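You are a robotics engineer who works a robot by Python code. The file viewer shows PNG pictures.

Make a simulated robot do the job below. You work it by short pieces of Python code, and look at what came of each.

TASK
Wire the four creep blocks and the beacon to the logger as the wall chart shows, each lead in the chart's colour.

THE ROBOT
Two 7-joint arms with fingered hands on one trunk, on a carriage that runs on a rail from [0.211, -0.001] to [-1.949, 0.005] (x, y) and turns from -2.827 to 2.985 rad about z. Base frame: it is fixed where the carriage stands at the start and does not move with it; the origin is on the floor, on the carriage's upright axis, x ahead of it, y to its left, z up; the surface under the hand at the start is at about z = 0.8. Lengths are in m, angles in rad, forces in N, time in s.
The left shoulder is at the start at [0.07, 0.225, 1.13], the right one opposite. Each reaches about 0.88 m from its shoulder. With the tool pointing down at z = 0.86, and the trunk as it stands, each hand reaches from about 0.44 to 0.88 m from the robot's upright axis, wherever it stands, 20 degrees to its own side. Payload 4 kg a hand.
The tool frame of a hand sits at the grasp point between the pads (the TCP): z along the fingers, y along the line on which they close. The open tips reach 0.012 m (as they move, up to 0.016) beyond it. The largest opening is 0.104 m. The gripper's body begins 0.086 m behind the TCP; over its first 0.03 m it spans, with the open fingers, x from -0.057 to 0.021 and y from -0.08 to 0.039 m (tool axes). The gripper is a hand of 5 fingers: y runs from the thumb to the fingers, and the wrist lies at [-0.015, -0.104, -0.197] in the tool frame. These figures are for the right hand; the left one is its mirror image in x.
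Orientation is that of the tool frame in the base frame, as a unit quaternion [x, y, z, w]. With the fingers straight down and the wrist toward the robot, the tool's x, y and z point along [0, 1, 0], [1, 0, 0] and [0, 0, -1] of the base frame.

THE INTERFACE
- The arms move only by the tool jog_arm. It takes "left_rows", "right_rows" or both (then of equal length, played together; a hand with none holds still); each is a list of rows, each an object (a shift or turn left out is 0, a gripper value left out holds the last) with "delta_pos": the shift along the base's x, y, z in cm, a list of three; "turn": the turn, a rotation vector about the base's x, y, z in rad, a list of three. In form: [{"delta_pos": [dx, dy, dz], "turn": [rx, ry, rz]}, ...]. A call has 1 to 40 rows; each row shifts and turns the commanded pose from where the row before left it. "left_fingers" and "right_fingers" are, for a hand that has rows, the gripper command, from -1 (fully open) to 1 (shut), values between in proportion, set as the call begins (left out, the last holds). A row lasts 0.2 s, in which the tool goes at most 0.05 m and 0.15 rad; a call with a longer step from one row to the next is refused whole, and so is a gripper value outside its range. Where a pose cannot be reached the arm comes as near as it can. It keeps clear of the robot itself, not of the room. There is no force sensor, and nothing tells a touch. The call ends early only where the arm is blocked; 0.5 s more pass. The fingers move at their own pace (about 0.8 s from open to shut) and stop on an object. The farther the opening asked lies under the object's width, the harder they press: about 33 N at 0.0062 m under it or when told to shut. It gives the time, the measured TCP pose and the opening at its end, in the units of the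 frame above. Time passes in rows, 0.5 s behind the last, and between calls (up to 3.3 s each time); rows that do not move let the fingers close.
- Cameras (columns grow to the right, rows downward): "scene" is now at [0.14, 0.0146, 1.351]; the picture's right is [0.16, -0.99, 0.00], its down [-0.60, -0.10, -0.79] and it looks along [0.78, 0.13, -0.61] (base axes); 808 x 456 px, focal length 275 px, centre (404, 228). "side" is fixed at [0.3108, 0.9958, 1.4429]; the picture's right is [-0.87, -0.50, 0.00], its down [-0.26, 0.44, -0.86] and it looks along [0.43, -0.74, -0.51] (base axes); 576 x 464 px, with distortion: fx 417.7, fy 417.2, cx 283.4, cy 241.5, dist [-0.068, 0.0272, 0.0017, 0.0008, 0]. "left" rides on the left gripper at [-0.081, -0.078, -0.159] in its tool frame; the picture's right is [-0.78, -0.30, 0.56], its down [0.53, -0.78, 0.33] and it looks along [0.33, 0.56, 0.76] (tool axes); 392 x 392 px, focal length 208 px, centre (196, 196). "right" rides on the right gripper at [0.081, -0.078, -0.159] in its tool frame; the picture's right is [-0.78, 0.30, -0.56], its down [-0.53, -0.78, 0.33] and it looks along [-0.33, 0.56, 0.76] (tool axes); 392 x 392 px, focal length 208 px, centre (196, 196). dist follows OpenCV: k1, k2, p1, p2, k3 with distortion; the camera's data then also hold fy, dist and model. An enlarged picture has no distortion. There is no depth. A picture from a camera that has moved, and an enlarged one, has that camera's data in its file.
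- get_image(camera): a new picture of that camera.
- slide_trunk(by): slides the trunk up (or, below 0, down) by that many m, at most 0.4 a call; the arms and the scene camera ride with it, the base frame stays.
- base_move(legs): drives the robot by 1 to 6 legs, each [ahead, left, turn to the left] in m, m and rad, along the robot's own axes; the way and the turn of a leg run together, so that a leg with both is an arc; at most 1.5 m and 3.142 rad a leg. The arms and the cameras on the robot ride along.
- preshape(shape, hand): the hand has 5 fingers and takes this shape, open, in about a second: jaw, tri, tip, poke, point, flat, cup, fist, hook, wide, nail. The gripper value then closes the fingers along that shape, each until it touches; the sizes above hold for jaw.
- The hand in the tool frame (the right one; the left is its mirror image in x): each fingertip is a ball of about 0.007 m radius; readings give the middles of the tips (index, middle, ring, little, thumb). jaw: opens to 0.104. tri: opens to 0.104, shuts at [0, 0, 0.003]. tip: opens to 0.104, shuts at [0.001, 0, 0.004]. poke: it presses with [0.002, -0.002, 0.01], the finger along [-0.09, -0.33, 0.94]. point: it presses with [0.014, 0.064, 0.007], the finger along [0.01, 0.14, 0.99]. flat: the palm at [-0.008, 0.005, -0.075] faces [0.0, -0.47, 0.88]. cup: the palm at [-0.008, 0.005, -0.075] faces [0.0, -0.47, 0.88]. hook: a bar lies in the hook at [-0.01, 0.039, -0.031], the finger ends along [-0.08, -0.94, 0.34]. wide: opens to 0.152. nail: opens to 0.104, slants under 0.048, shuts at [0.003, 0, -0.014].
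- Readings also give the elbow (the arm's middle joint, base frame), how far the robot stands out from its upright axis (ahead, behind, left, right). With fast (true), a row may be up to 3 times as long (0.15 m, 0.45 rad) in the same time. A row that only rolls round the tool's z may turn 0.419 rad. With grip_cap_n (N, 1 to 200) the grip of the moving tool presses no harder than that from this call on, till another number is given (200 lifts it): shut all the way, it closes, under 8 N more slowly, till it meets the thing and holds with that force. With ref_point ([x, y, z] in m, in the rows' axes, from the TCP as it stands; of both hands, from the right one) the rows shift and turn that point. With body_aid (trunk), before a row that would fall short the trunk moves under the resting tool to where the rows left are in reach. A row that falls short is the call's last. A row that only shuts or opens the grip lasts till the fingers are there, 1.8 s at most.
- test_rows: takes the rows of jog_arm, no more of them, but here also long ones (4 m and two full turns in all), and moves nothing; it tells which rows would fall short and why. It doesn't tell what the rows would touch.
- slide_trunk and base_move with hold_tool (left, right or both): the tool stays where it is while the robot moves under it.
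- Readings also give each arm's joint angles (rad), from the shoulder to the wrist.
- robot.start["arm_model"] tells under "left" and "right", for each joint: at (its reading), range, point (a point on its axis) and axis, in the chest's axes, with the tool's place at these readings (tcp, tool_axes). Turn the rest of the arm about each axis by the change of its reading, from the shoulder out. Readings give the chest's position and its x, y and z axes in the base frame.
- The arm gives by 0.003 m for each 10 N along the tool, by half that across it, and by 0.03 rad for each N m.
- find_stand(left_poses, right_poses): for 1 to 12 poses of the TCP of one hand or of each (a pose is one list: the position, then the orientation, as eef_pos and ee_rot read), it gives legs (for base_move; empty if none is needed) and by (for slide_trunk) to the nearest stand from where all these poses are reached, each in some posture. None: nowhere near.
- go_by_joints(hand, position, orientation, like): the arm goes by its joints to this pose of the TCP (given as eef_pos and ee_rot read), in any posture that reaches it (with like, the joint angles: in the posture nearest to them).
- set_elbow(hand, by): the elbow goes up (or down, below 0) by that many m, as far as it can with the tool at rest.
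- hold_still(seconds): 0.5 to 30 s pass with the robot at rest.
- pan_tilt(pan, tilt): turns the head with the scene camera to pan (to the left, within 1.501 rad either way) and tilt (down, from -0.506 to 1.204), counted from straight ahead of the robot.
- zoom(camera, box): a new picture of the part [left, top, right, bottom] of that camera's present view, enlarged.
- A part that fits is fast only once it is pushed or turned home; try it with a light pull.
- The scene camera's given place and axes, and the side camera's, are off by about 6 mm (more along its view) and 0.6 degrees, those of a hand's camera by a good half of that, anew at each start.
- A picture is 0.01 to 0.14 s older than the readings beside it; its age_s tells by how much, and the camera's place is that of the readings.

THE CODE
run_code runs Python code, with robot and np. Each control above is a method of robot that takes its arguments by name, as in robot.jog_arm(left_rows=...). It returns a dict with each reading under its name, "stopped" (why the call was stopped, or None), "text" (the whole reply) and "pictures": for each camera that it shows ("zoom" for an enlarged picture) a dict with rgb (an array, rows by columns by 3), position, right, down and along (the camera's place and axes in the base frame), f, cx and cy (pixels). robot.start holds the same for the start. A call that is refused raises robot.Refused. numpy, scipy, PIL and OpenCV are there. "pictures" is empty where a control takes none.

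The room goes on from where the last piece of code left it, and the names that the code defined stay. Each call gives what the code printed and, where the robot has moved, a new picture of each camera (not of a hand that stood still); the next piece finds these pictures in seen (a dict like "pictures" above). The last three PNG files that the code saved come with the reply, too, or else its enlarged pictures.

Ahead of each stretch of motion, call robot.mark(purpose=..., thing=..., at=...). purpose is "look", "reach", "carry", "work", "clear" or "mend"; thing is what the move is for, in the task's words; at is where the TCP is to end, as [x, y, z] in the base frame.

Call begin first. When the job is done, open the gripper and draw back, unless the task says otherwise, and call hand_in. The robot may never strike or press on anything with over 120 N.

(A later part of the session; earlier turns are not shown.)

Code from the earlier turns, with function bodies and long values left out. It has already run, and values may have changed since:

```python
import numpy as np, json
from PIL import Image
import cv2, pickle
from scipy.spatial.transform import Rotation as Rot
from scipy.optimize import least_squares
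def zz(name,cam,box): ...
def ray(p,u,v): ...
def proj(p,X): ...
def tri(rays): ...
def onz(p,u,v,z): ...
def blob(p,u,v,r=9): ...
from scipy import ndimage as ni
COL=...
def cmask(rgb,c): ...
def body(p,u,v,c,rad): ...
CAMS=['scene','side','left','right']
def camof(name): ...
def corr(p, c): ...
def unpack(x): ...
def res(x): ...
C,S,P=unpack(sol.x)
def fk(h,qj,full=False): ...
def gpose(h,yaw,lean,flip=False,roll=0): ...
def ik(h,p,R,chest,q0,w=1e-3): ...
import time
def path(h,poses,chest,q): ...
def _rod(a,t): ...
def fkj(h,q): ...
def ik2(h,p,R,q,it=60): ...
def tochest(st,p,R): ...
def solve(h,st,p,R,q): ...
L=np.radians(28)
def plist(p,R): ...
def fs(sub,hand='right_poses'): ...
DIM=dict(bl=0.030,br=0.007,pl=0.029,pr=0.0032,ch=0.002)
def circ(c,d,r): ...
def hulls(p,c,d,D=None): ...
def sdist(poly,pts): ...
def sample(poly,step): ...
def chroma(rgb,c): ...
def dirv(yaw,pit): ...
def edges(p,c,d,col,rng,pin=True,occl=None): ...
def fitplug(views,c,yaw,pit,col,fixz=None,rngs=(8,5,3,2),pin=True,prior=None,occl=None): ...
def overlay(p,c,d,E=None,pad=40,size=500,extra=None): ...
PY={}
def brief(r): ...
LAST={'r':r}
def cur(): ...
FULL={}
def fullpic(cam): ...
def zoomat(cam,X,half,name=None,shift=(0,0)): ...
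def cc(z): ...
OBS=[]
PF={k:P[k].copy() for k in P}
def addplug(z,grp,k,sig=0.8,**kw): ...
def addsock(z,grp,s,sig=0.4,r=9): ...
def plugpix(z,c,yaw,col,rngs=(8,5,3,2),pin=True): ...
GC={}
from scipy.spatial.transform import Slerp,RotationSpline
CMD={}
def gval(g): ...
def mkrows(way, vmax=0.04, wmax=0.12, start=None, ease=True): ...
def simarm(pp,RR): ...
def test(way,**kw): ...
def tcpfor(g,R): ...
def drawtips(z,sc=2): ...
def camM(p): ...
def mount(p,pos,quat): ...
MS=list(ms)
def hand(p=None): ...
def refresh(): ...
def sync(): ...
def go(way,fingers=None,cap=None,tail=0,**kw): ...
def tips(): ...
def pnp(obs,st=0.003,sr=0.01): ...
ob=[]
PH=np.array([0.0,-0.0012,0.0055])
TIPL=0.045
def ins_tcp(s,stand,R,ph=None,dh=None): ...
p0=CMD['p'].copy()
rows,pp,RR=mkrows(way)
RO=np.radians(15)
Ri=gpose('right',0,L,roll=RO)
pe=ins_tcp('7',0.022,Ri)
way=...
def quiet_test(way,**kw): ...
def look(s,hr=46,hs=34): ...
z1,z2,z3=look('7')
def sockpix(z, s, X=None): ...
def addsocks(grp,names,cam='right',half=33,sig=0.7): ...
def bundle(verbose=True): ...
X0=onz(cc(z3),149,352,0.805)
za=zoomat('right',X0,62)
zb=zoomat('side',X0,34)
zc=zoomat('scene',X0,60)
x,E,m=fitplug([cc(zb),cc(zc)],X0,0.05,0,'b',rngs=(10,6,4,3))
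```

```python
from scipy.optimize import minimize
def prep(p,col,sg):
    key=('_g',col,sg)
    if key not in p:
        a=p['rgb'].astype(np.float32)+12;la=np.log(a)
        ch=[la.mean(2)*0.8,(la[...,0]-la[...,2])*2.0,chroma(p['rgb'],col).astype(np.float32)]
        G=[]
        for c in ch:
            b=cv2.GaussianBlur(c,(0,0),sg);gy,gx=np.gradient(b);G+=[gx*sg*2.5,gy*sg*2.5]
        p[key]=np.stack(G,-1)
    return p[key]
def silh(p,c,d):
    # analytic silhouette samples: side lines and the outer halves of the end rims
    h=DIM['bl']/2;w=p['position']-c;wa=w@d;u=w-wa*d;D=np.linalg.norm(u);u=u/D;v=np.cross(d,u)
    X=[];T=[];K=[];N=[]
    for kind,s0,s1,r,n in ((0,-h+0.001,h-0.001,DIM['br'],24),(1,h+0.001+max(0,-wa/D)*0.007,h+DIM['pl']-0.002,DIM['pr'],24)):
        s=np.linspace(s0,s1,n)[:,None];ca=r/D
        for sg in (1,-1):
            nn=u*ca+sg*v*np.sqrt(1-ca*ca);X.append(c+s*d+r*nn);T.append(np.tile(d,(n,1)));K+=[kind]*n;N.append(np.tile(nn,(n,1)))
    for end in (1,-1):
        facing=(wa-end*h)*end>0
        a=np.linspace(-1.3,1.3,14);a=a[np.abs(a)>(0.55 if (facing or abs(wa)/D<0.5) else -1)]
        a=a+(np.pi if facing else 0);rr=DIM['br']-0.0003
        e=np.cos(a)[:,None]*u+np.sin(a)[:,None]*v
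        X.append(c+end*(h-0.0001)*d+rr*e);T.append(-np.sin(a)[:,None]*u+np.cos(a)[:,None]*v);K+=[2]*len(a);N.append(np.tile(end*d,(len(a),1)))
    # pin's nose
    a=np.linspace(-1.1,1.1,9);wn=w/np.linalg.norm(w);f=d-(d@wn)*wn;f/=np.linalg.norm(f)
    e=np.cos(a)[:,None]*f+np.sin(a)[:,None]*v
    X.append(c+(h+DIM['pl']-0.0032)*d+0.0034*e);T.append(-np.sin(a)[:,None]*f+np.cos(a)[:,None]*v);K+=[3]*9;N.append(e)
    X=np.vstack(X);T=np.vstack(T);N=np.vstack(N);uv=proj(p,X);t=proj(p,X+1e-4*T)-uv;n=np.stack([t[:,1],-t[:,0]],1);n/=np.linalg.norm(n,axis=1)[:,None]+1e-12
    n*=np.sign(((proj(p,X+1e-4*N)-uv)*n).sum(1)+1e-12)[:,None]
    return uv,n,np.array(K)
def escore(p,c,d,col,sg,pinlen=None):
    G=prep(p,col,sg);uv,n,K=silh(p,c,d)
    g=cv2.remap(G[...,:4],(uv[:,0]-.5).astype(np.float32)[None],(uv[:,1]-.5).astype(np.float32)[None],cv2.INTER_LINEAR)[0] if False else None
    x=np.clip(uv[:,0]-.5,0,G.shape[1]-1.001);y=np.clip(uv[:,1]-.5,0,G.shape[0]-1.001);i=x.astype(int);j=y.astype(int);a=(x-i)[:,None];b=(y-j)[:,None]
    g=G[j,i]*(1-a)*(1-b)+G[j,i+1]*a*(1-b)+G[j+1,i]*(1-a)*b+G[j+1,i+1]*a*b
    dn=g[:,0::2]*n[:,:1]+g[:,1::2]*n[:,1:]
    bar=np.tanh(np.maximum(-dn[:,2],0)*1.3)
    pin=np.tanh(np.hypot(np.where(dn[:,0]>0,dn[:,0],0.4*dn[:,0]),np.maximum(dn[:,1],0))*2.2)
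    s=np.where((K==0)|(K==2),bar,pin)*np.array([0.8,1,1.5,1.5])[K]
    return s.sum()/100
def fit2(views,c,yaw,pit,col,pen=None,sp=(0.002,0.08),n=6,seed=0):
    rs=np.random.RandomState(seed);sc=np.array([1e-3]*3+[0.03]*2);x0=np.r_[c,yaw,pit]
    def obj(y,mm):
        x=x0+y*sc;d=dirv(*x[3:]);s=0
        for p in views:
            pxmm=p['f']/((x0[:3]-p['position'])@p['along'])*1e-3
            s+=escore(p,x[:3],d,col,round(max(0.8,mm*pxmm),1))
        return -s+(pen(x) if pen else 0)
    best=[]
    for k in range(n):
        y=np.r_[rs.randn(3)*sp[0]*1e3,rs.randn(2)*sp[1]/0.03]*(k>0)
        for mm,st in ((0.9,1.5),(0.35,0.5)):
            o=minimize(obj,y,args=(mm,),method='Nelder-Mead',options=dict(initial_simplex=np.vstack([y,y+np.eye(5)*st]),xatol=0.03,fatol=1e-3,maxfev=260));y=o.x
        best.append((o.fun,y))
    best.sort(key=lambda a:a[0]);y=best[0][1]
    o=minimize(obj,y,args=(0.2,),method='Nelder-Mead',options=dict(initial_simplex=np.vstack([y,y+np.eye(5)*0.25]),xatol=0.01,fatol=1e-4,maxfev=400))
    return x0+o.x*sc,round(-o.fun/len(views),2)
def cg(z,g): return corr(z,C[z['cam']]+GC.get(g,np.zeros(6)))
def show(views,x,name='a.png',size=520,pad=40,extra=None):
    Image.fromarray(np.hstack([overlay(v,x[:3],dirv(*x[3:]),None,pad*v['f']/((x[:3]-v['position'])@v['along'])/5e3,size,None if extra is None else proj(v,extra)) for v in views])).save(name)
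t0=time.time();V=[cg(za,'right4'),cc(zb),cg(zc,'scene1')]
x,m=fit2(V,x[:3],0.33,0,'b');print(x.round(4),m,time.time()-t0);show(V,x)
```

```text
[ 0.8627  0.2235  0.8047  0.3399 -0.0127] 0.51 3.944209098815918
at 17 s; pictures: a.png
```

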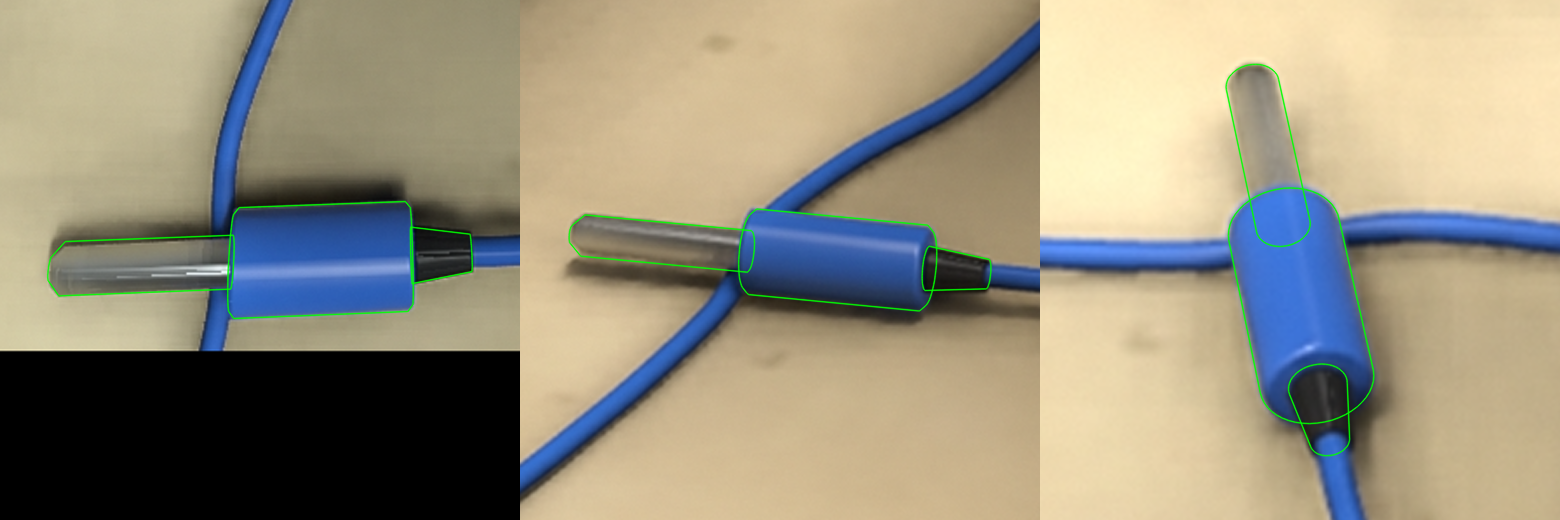

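```python
XP=x.copy()
L=np.radians(10)
Rg=gpose('right',XP[3],L)
gpt=XP[:3]-0.003*dirv(XP[3],0)
robot.mark(purpose='mend',thing='blue lead',at=gpt.round(3).tolist())
r=robot.preshape(shape='nail',hand='right');LAST['r']=r;print(r['right_fingertips'],r['right_finger_gap'])
GT=np.array([0.002,0,-0.008])
pe=tcpfor(gpt+[0,0,0.035],Rg)
way=[((CMD['p']+pe)/2+[0,0,0.025],Slerp([0,1],Rot.from_matrix([CMD['R'],Rg]))(0.5).as_matrix()),(pe,Rg)]
assert quiet_test(way)
r=go(way,fingers=gval(0.026))
refresh();T=tips();print(T[[0,4]].round(4));mid=T[[0,4]].mean(0)
z1=zoomat('right',mid,46);z2=zoomat('side',mid-[0,0,0.01],34);z3=zoomat('scene',mid,60)
Image.fromarray(drawtips(z1)).save('a.png');Image.fromarray(drawtips(z2)).save('b.png');Image.fromarray(drawtips(z3,1.3)).save('c.png')
```

```text
[[-0.0004, 0.0535, 0.0035], [-0.009, -0.0023, -0.0481], [-0.0247, -0.0082, -0.0569], [-0.0364, -0.0084, -0.0645], [-0.0006, -0.0505, 0.0031]] 0.095
6 rows ok | model err 0.0000 margin 0.01 elbow max x 0.78 min y -0.14 min z 1.08 wrist max x 0.79 min z 1.02
t 19.5 6 rows; stopped None pos [0.8608 0.2218 0.8324] err mm [ 1.5 -0.6  0.9] mrad [-4. -5. -0.] gap 0.0262 
   q [1.161, 1.19, -1.346, 1.644, -2.07, 2.011, -0.269] elbow [0.7794, -0.0107, 1.0716] chest z 1.1284 tips [0.0019, 0.0191, -0.0148] [0.0018, -0.0207, -0.0159]
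[[0.8665 0.2036 0.8474]
 [0.8529 0.241  0.8483]]
at 20 s; pictures: scene, right, side, a.png, b.png, c.png
```

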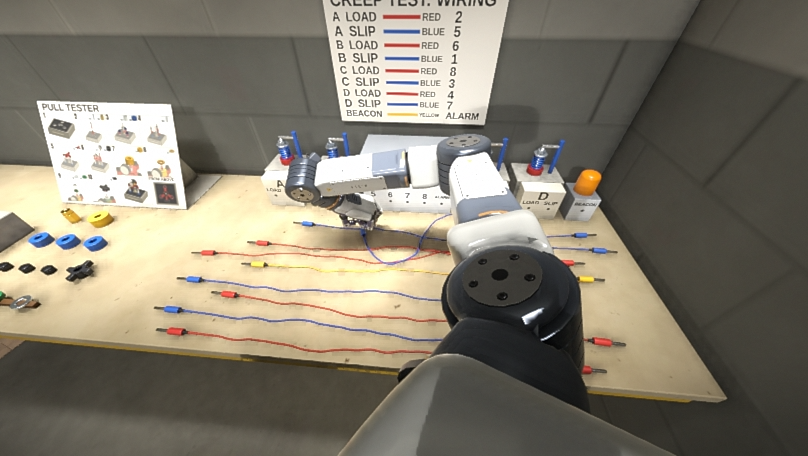

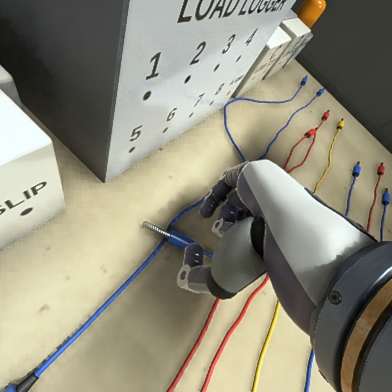

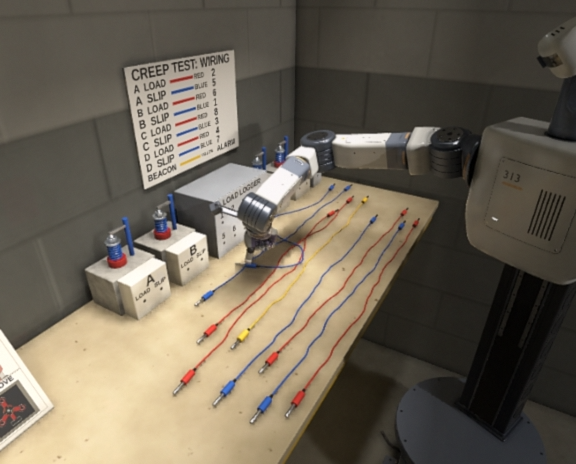

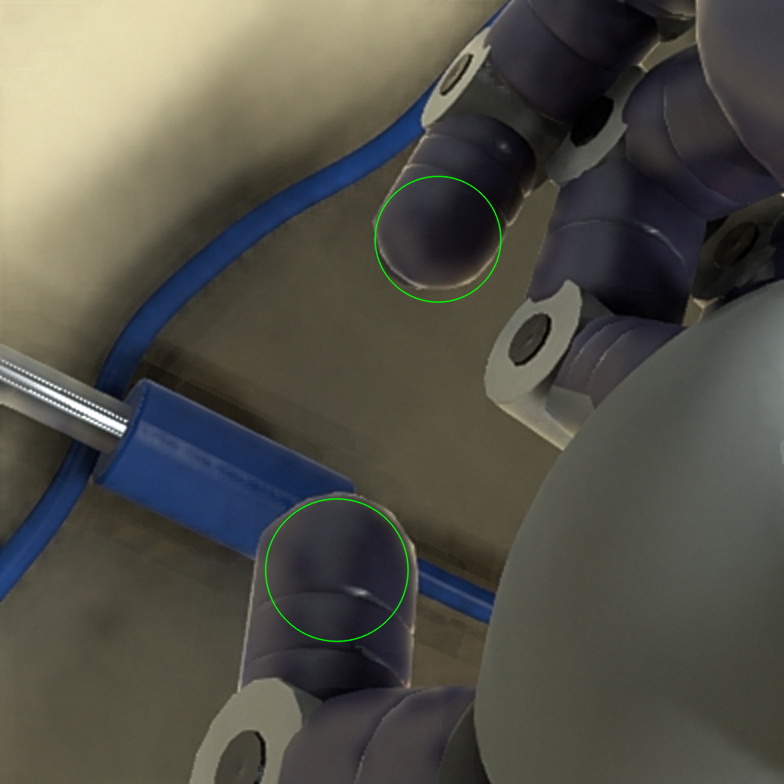

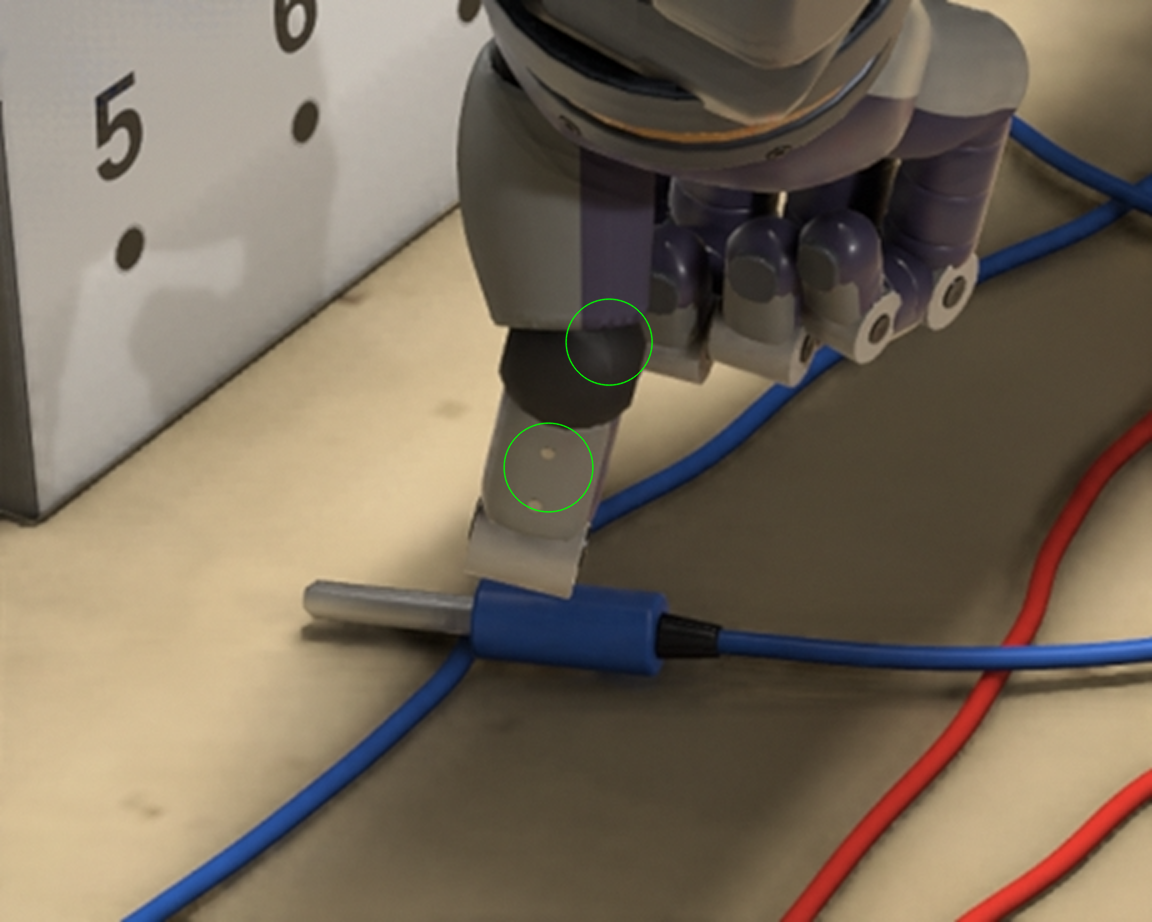

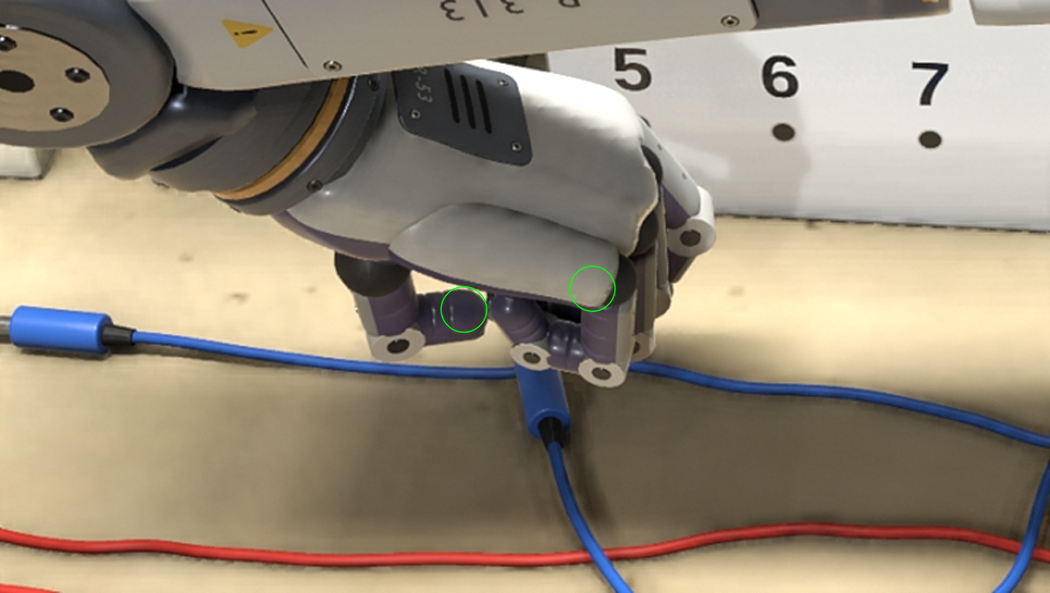

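```python
ph,Rh=hand();v1,v3=cc(z1),cc(z3)
for nm,uv in [('thumb IP',(240,765)),('idx DIP',(456,72)),('mid DIP',(530,338))]:
    o,d=ray(v1,uv[0]/2,uv[1]/2);o=Rh.T@(o-ph);d=Rh.T@d
    xs={'thumb IP':0.0018+0.008,'idx DIP':0.0019+0.007,'mid DIP':-0.0037}[nm]
    print(nm,(o+d*(xs-o[0])/d[0]).round(4))
o,d=ray(v3,398/1.3,346/1.3);o=Rh.T@(o-ph);d=Rh.T@d;print('thumb IP from scene',(o+d*(-0.0062-o[0])/d[0]).round(4))
a=zoomat('scene',T[4],24)
Image.fromarray(a['rgb']).save('a.png')
```

```text
thumb IP [ 0.0098 -0.0438 -0.0247]
idx DIP [ 0.0089  0.0361 -0.0196]
mid DIP [-0.0037  0.0055 -0.0296]
thumb IP from scene [-0.0062 -0.042  -0.0137]
at 20 s; pictures: a.png
```

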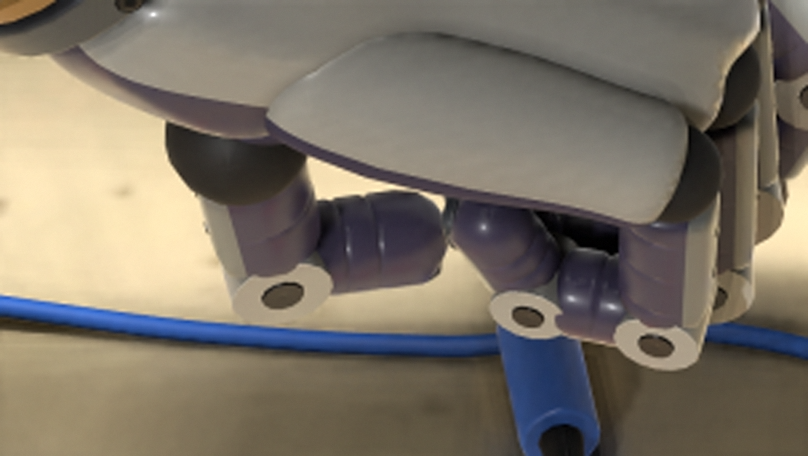

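```python
GT=np.array([0.002,-0.0008,-0.0153])
# commanded pose versus where the hand really is: about +1.5 mm in x
OFF=np.array([0.0015,-0.0003,0.0])
pe=tcpfor([gpt[0],gpt[1],0.8045],Rg)-OFF
r=go([(pe,Rg)],vmax=0.012)
print(tips()[[0,4]].round(4))
r=go([(pe,Rg)],fingers=1.0,cap=5)
refresh();T=tips();print(T[[0,4]].round(4));mid=T[[0,4]].mean(0)+0.012*dirv(XP[3],0)
z1=zoomat('right',mid,50);z2=zoomat('side',mid,30);z3=zoomat('scene',mid,45)
Image.fromarray(drawtips(z1)).save('a.png');Image.fromarray(drawtips(z2)).save('b.png');Image.fromarray(drawtips(z3,1.3)).save('c.png')
```

```text
t 20.8 4 rows; stopped None pos [0.8606 0.2224 0.7918] err mm [1.3 0.1 2.7] mrad [-3. -7. -2.] gap 0.0258 
   q [1.094, 1.159, -1.37, 1.595, -2.098, 1.925, -0.244] elbow [0.7774, -0.0083, 1.0595] chest z 1.1274 tips [0.003, 0.0199, -0.0138] [0.0033, -0.0205, -0.0155]
[[0.8676 0.2039 0.806 ]
 [0.8542 0.242  0.8075]]
t 21.5 1 rows; stopped None pos [0.8603 0.2243 0.7912] err mm [1.1 2.  2.1] mrad [ 1. -6. -0.] gap 0.0133 
   q [1.094, 1.159, -1.368, 1.597, -2.096, 1.925, -0.244] elbow [0.7762, -0.0052, 1.0619] chest z 1.1273 tips [0.0039, 0.0111, -0.0123] [0.0029, -0.0164, -0.0149]
[[0.8656 0.2144 0.804 ]
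 [0.855  0.2398 0.8064]]
at 22 s; pictures: scene, right, side, a.png, b.png, c.png
```

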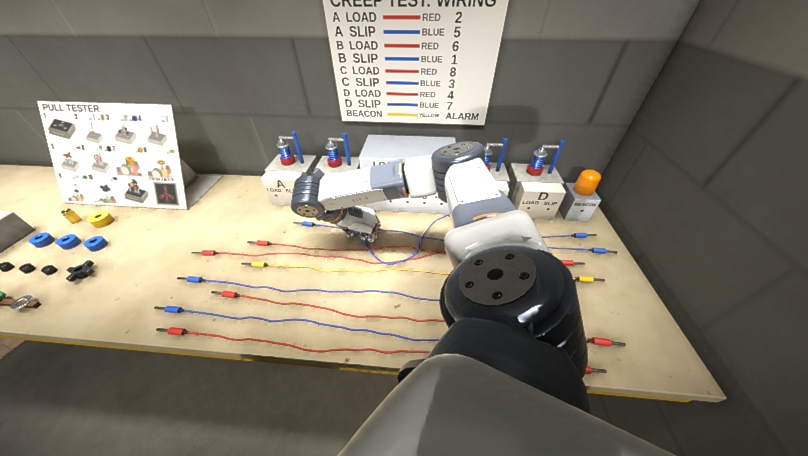

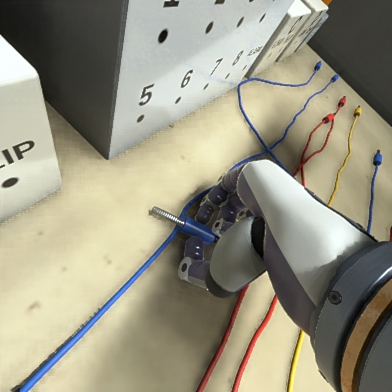

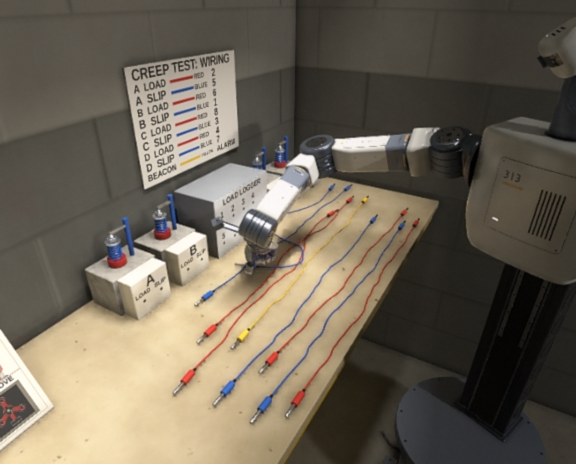

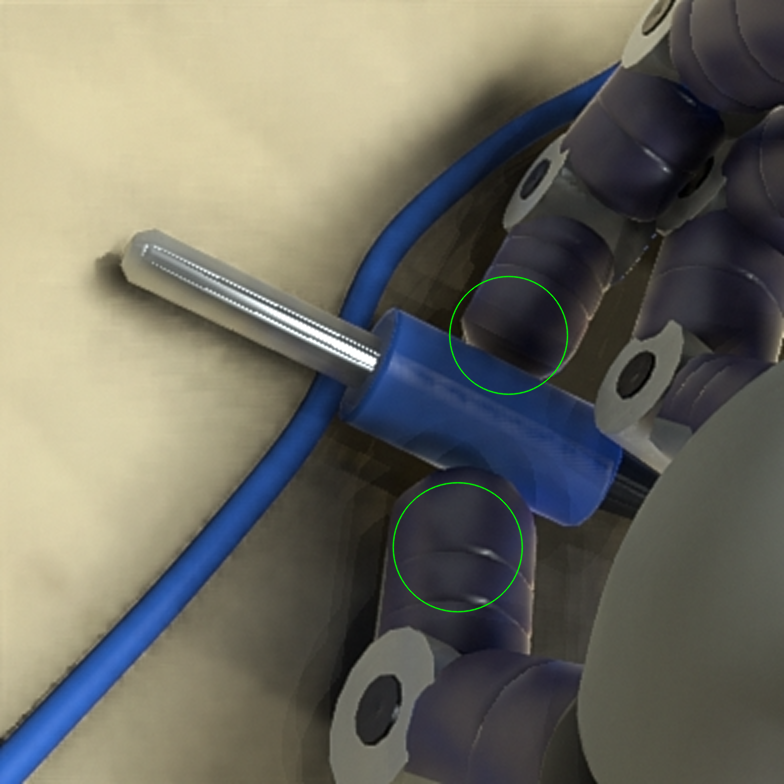

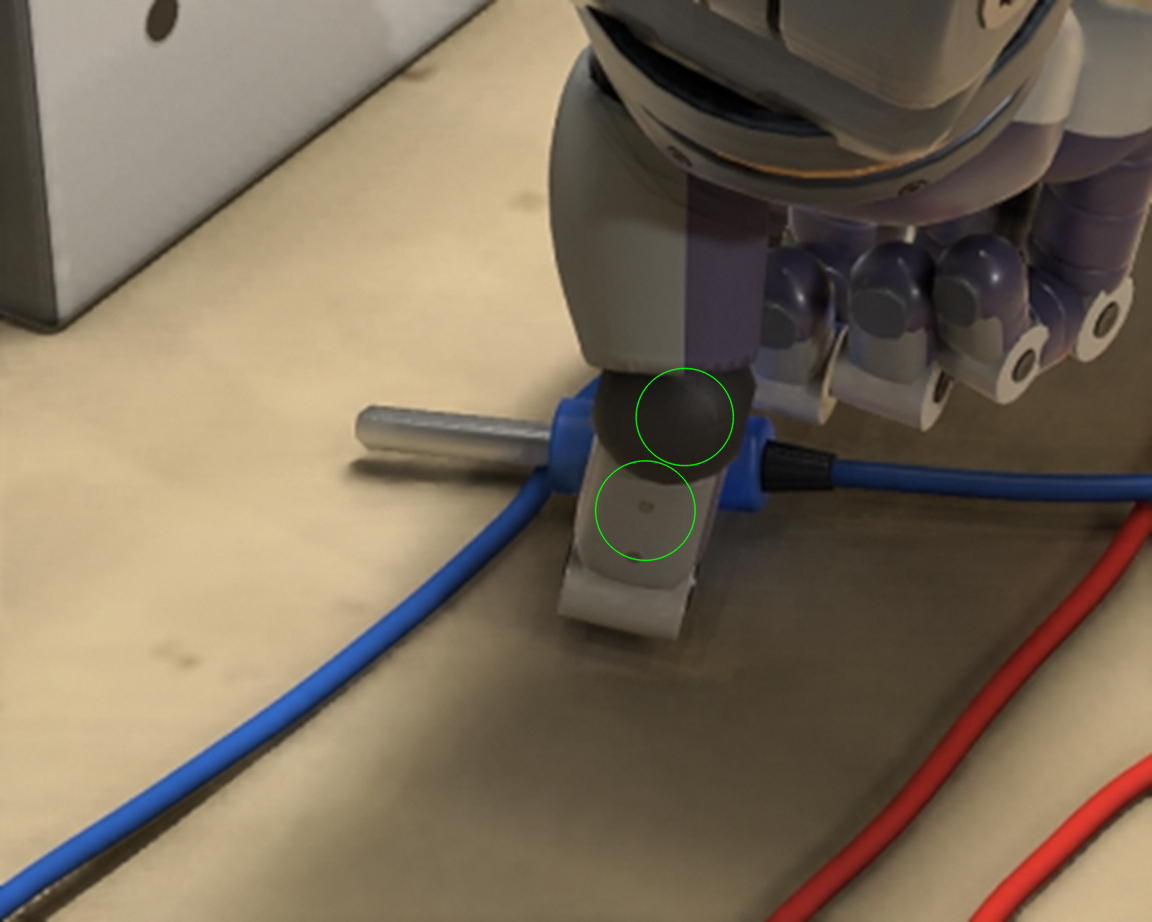

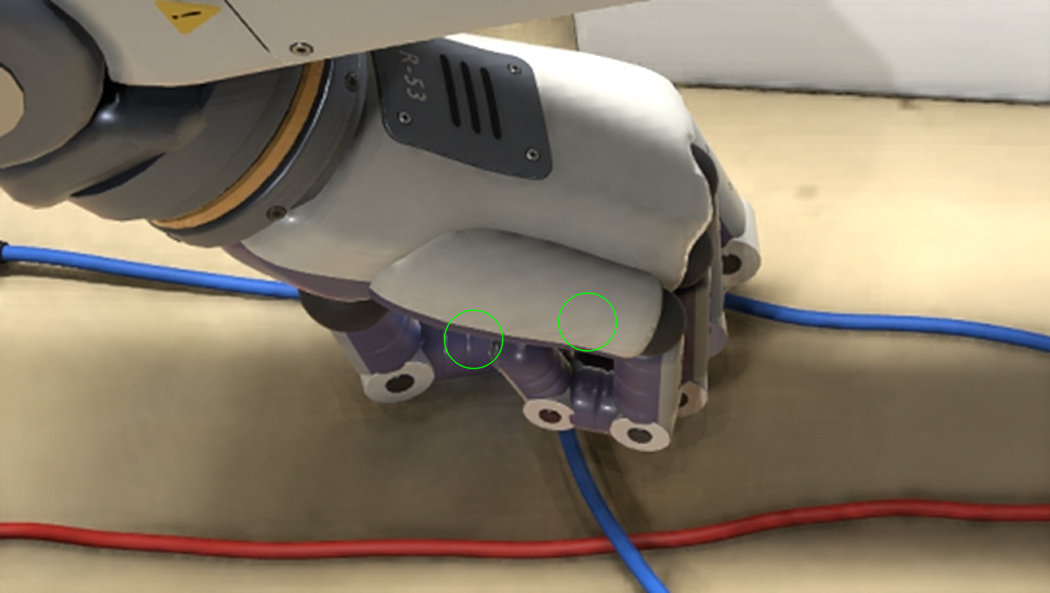

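```python
x,m=fit2([cc(z1),cc(z2)],XP[:3]+[0,0.003,0],XP[3],0,'b');print(x.round(4),m)
ph,Rh=hand();PH=Rh.T@(x[:3]-ph);DH=Rh.T@dirv(*x[3:]);print(PH.round(4),DH.round(3))
RO=np.radians(20);Ri=gpose('right',0,L,roll=RO)
def ins_tcp(s,stand,R): return S[s]-[stand,0,0]-R@(PH+TIPL*DH)
p0=CMD['p'].copy();pe=ins_tcp('7',0.025,Ri)-OFF
def chain(*parts):
    # parts: (waypoints, vmax[, wmax]); rows are played in one call
    rows=[];PP=[CMD['p']];RRs=[CMD['R']]
    for pt in parts:
        kw=dict(vmax=pt[1]);
        if len(pt)>2: kw.update(pt[2])
        rw,pp,RR=mkrows(pt[0],start=(PP[-1],RRs[-1]),**kw);rows+=rw;PP+=list(pp[1:]);RRs+=list(RR[1:])
    return rows,np.array(PP),np.array(RRs)
def check(ch):
    rows,pp,RR=ch;t=robot.test_rows(right_rows=rows);ok='every row is in reach' in t['text']
    o=simarm(pp,RR);el=np.array([a[3][3] for a in o]);wr=np.array([a[3][5] for a in o])
    print(len(rows),'rows ok' if ok else t['text'],'| model err %.4f margin %.2f'%(max(a[1] for a in o),min(a[2] for a in o)),'elbow max x %.2f min y %.2f min z %.2f'%(el[:,0].max(),el[:,1].min(),el[:,2].min()),'wrist max x %.2f min z %.2f'%(wr[:,0].max(),wr[:,2].min()))
    return ok
def play(ch,fingers=None,cap=None,tail=0):
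    rows,pp,RR=ch;rows=rows+[{'delta_pos':[0,0,0]}]*tail
    a={}
    if fingers is not None: a['right_fingers']=fingers
    if cap is not None: a['grip_cap_n']=cap
    assert len(rows)<=40,len(rows)
    r=robot.jog_arm(right_rows=rows,**a);LAST['r']=r
    CMD['p'],CMD['R']=pp[-1],RR[-1]
    fullpic('right')
    MS.append(mount(FULL['right'],r['right_eef_pos'],r['right_ee_rot']))
    p,R=hand();err=(p-CMD['p'])*1e3;er=Rot.from_matrix(R@CMD['R'].T).as_rotvec()*1e3
    print('t',r['t'],len(rows),'rows; stopped',r['stopped'],'pos',p.round(4),'err mm',err.round(1),((np.array(r['right_eef_pos'])-CMD['p'])*1e3).round(1),'mrad',er.round(0),'gap',r['right_finger_gap'],'\n   q',r['right_joint angles'],'elbow',r['right_elbow'],'chest z',r['chest position'][2],'tips',r['right_fingertips'][0],r['right_fingertips'][4])
    if r['stopped']: print(r['text'])
    return r
ch=chain(([(p0+[0,0,0.024],CMD['R'])],0.0081),([(np.array([0.865,0.17,0.835]),gpose('right',0.12,L,roll=RO*0.7)),(pe,Ri)],0.03,dict(wmax=0.1)))
assert check(ch)
robot.mark(purpose='carry',thing='blue lead',at=ins_tcp('7',0,Ri).round(3).tolist())
r=play(ch)
z1,z2,z3=look('7',56,34)
Image.fromarray(drawtips(z1)).save('a.png');Image.fromarray(drawtips(z2)).save('b.png');Image.fromarray(z3['rgb']).save('c.png')
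```

```text
[0.8616 0.2257 0.8051 0.3737 0.0082] 0.36
[ 0.0041 -0.0009 -0.0134] [ 0.985 -0.034  0.171]
9 rows ok | model err 0.0000 margin 0.11 elbow max x 0.78 min y -0.15 min z 1.07 wrist max x 0.84 min z 0.98
t 23.9 9 rows; stopped None pos [0.8897 0.1075 0.8237] err mm [ 1.4 -1.4 -0. ] [-1.  -0.4  0.4] mrad [-7. -2.  3.] gap 0.0075 
   q [0.993, 1.653, -1.297, 1.82, -1.803, 1.541, -0.091] elbow [0.7587, -0.1535, 1.1371] chest z 1.1273 tips [0.0029, 0.0096, -0.0131] [0.0031, -0.014, -0.0144]
at 24 s; pictures: scene, right, side, a.png, b.png, c.png
```

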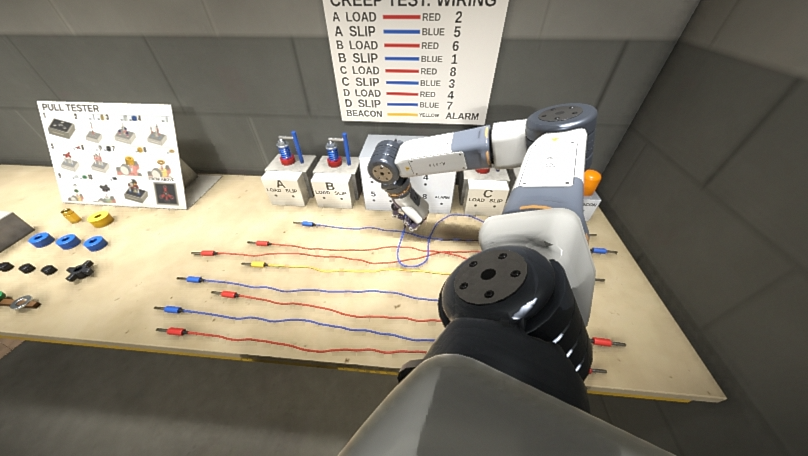

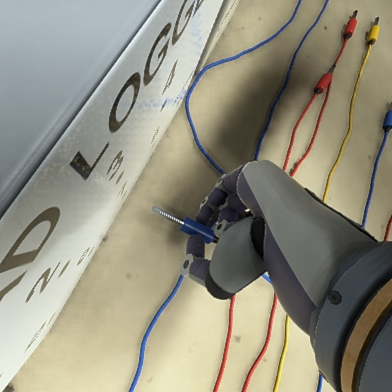

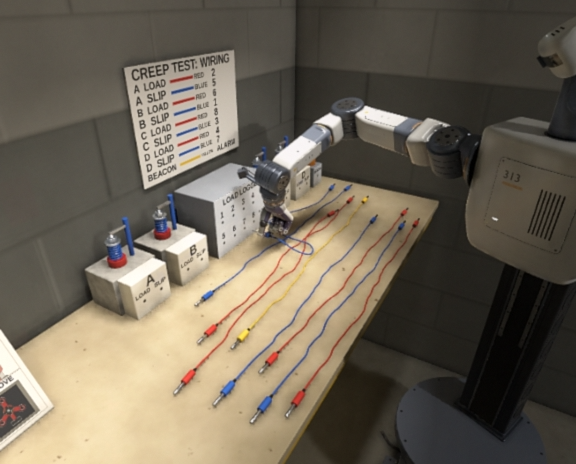

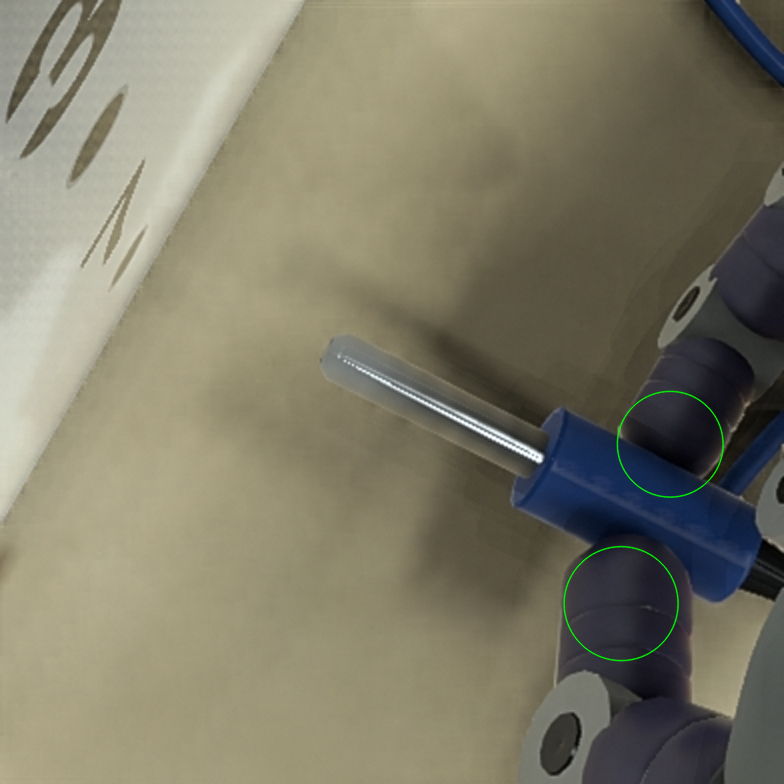

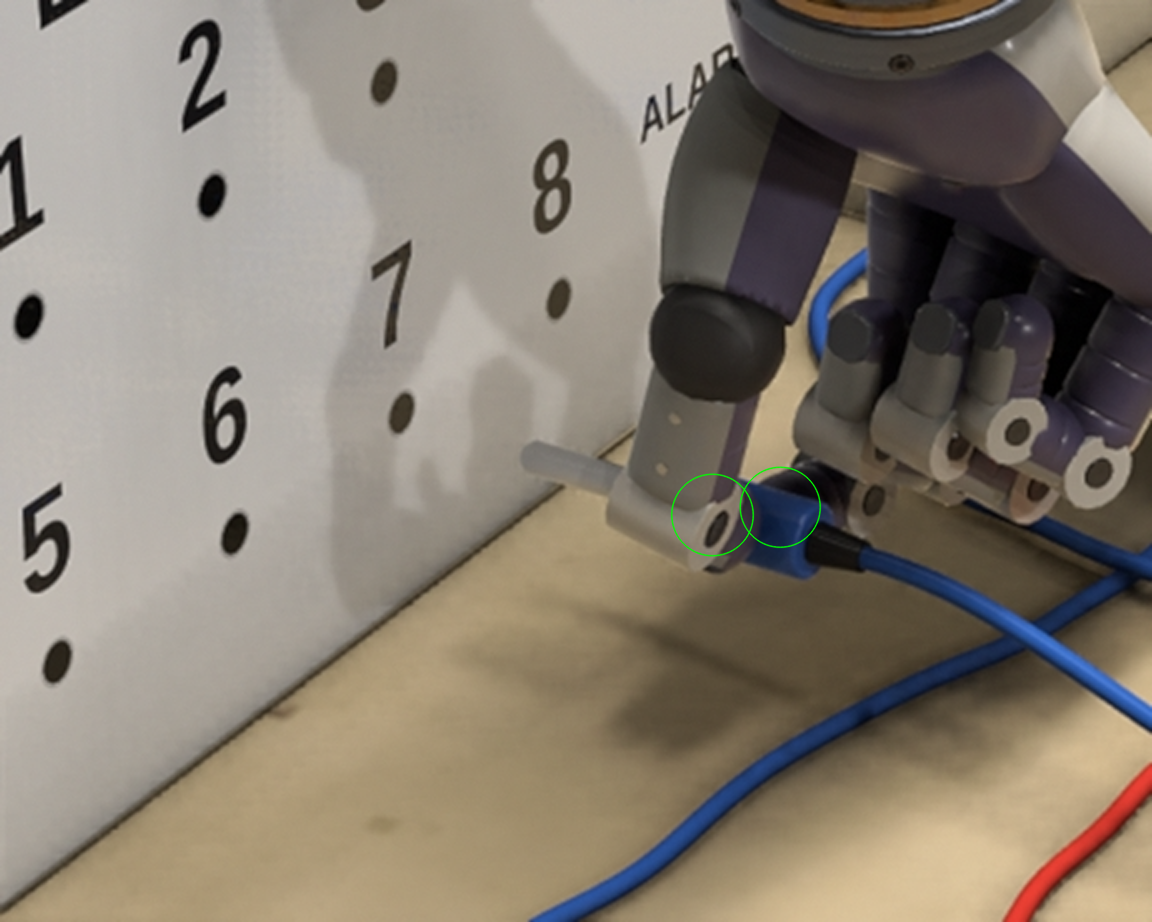

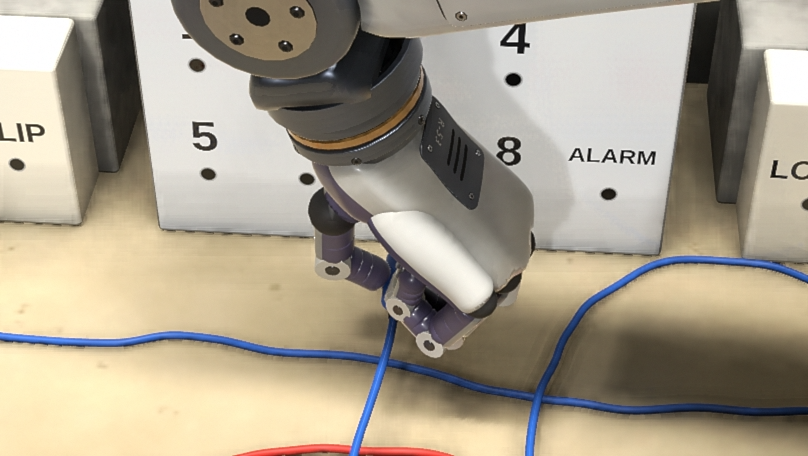

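```python
def handfix(socks,plugs=(),verbose=True):
    ob=[]
    for s in socks:
        z=zoomat('right',S[s],33)
        try: uv,d,a=sockpix(z,s)
        except Exception as e: continue
        if verbose: print(s,d.round(1),round(a,2),end='; ')
        if 0.5<a<1.5 and np.linalg.norm(d)<25: ob.append((z,S[s],uv,1.0))
    for k in plugs:
        z=zoomat('right',PF[k],33);uv,x_,m,n=plugpix(z,PF[k],PY[k],COL[k],rngs=(12,6,3));ob.append((z,PF[k],uv,2.0))
        if verbose: print(k,(uv-proj(cc(z),PF[k])).round(1),end='; ')
    c,res_=pnp(ob,st=0.0008,sr=0.002)
    if verbose: print('\n fix',(c*1e3).round(1),'res',res_.round(1))
    return c
cfix=handfix(['2','3','4','6','7'],['R4','R5'])
def fixv(z,c): return corr(z,C[z['cam']]+c)
ph,Rh=hand(corr(FULL['right'],cfix))
d0=Rh@DH
V=[fixv(z1,cfix),cc(z2)]
x,m=fit2(V,ph+Rh@PH,np.arctan2(d0[1],d0[0]),np.arcsin(d0[2]),'b',n=10);print(x.round(4),m)
print('in hand',(Rh.T@(x[:3]-ph)).round(4),(Rh.T@dirv(*x[3:])).round(3),'tip-socket mm',((x[:3]+TIPL*dirv(*x[3:])-S['7'])*1e3).round(1))
show(V,x,size=750,pad=60)
```

```text
2 [ 10.7 -10.6] 1.06; 3 [ 7.7 -7.6] 1.0; 4 [ 7.8 -9.7] 0.89; 6 [ 6.3 -6.7] 0.99; 7 [ 5.3 -5.8] 0.98; R4 [ 6.7 -1.6]; R5 [ 1.9 -4.6]; 
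 fix [-0.7 -0.3 -0.2 -0.7  0.7 -0. ] res [-0.8  0.3  0.8 -1.4 -0.1  1.5 -0.1  0.   0.4 -0.3 -1.4 -1.3  1.   0.3]
[0.8916 0.1043 0.8354 0.0178 0.005 ] 0.28
in hand [ 0.0038 -0.     -0.0123] [ 0.984 -0.015  0.176] tip-socket mm [-25.   -1.   -2.1]
at 24 s; pictures: a.png
```

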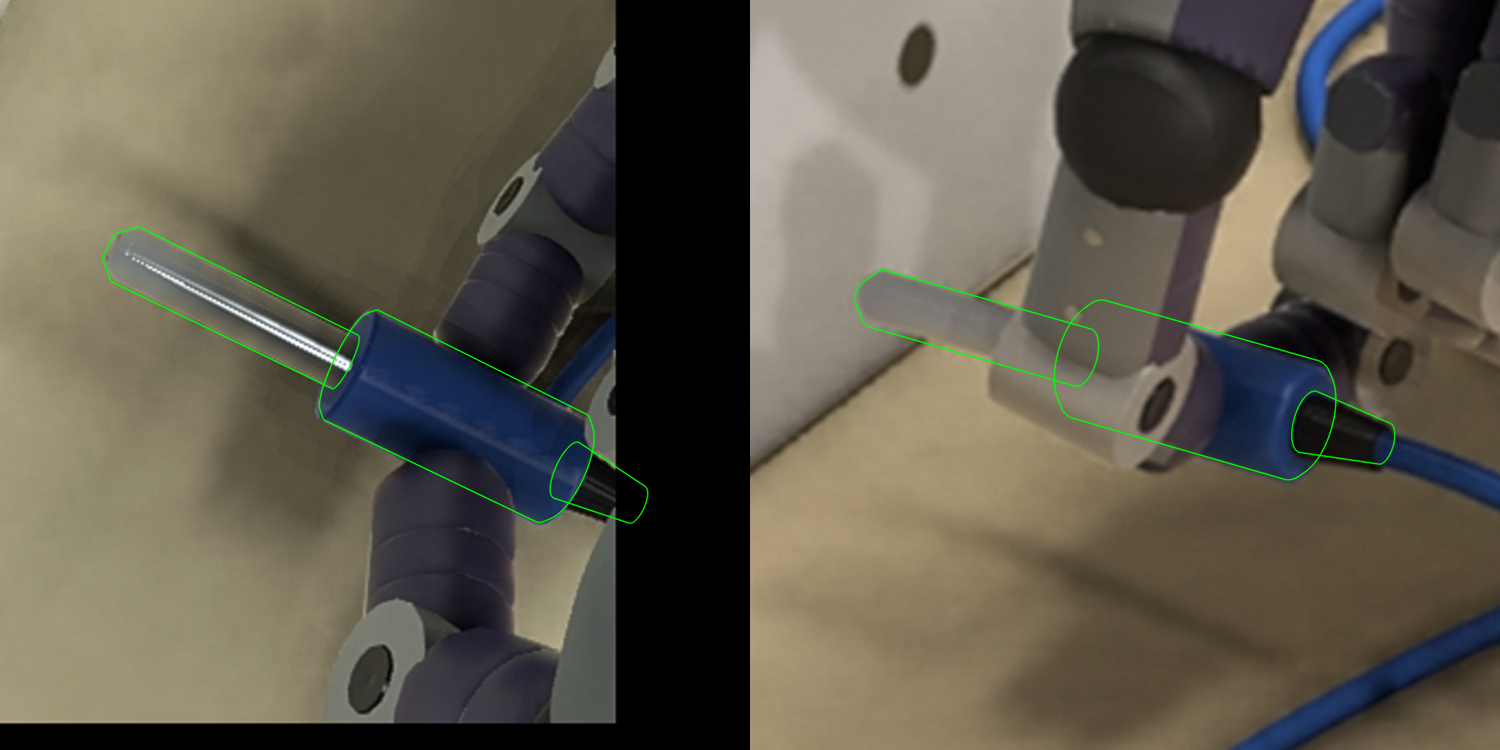

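```python
AX=np.array([np.cos(-0.003),np.sin(-0.003),0])
def align(x,s,stand,gain=1.0):
    # commanded pose that puts the fitted plug on the socket's axis, tip 'stand' short of the mouth
    d=dirv(*x[3:]);tip=x[:3]+TIPL*d;Q=Rot.from_rotvec(np.cross(d,AX)*gain).as_matrix()
    return S[s]-stand*AX+Q@(CMD['p']-tip),Q@CMD['R']
pe,Re=align(x,'7',0.002)
robot.mark(purpose='work',thing='blue lead',at=(pe+0.032*AX).round(3).tolist())
r=play(chain(([(pe-0.010*AX,Re),(pe,Re)],0.012)))
z1,z2,z3=look('7',50,30)
cfix=handfix([],['R4','R5'])
V=[fixv(z1,cfix),cc(z2)]
x,m=fit2(V,S['7']-0.047*AX,0,0,'b',n=8,sp=(0.001,0.03));print(x.round(4),m,'tip-socket mm',((x[:3]+TIPL*dirv(*x[3:])-S['7'])*1e3).round(1))
show(V,x,size=750,pad=60,extra=S['7'])
Image.fromarray(z2['rgb']).resize((1152,922),Image.BICUBIC).save('b.png')
```

```text
t 24.7 2 rows; stopped None pos [0.9116 0.1087 0.8263] err mm [ 0.3 -2.3  0.3] [-0.5 -0.7  1.3] mrad [-10.  -3.   2.] gap 0.0075 
   q [0.998, 1.627, -1.279, 1.728, -1.794, 1.557, -0.143] elbow [0.7616, -0.1422, 1.1322] chest z 1.1273 tips [0.0029, 0.0096, -0.0131] [0.0031, -0.014, -0.0144]
R4 [ 9.9 -3.6]; R5 [ 6.2 -5.7]; 
 fix [-1.1 -1.7 -0.4 -0.5  0.1  0.4] res [-1.2 -0.5  0.8  0.6]
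[ 0.9147  0.1056  0.8377 -0.0252  0.0016] 0.22 tip-socket mm [-1.8 -1.6  0.1]
at 25 s; pictures: scene, right, side, a.png, b.png
```

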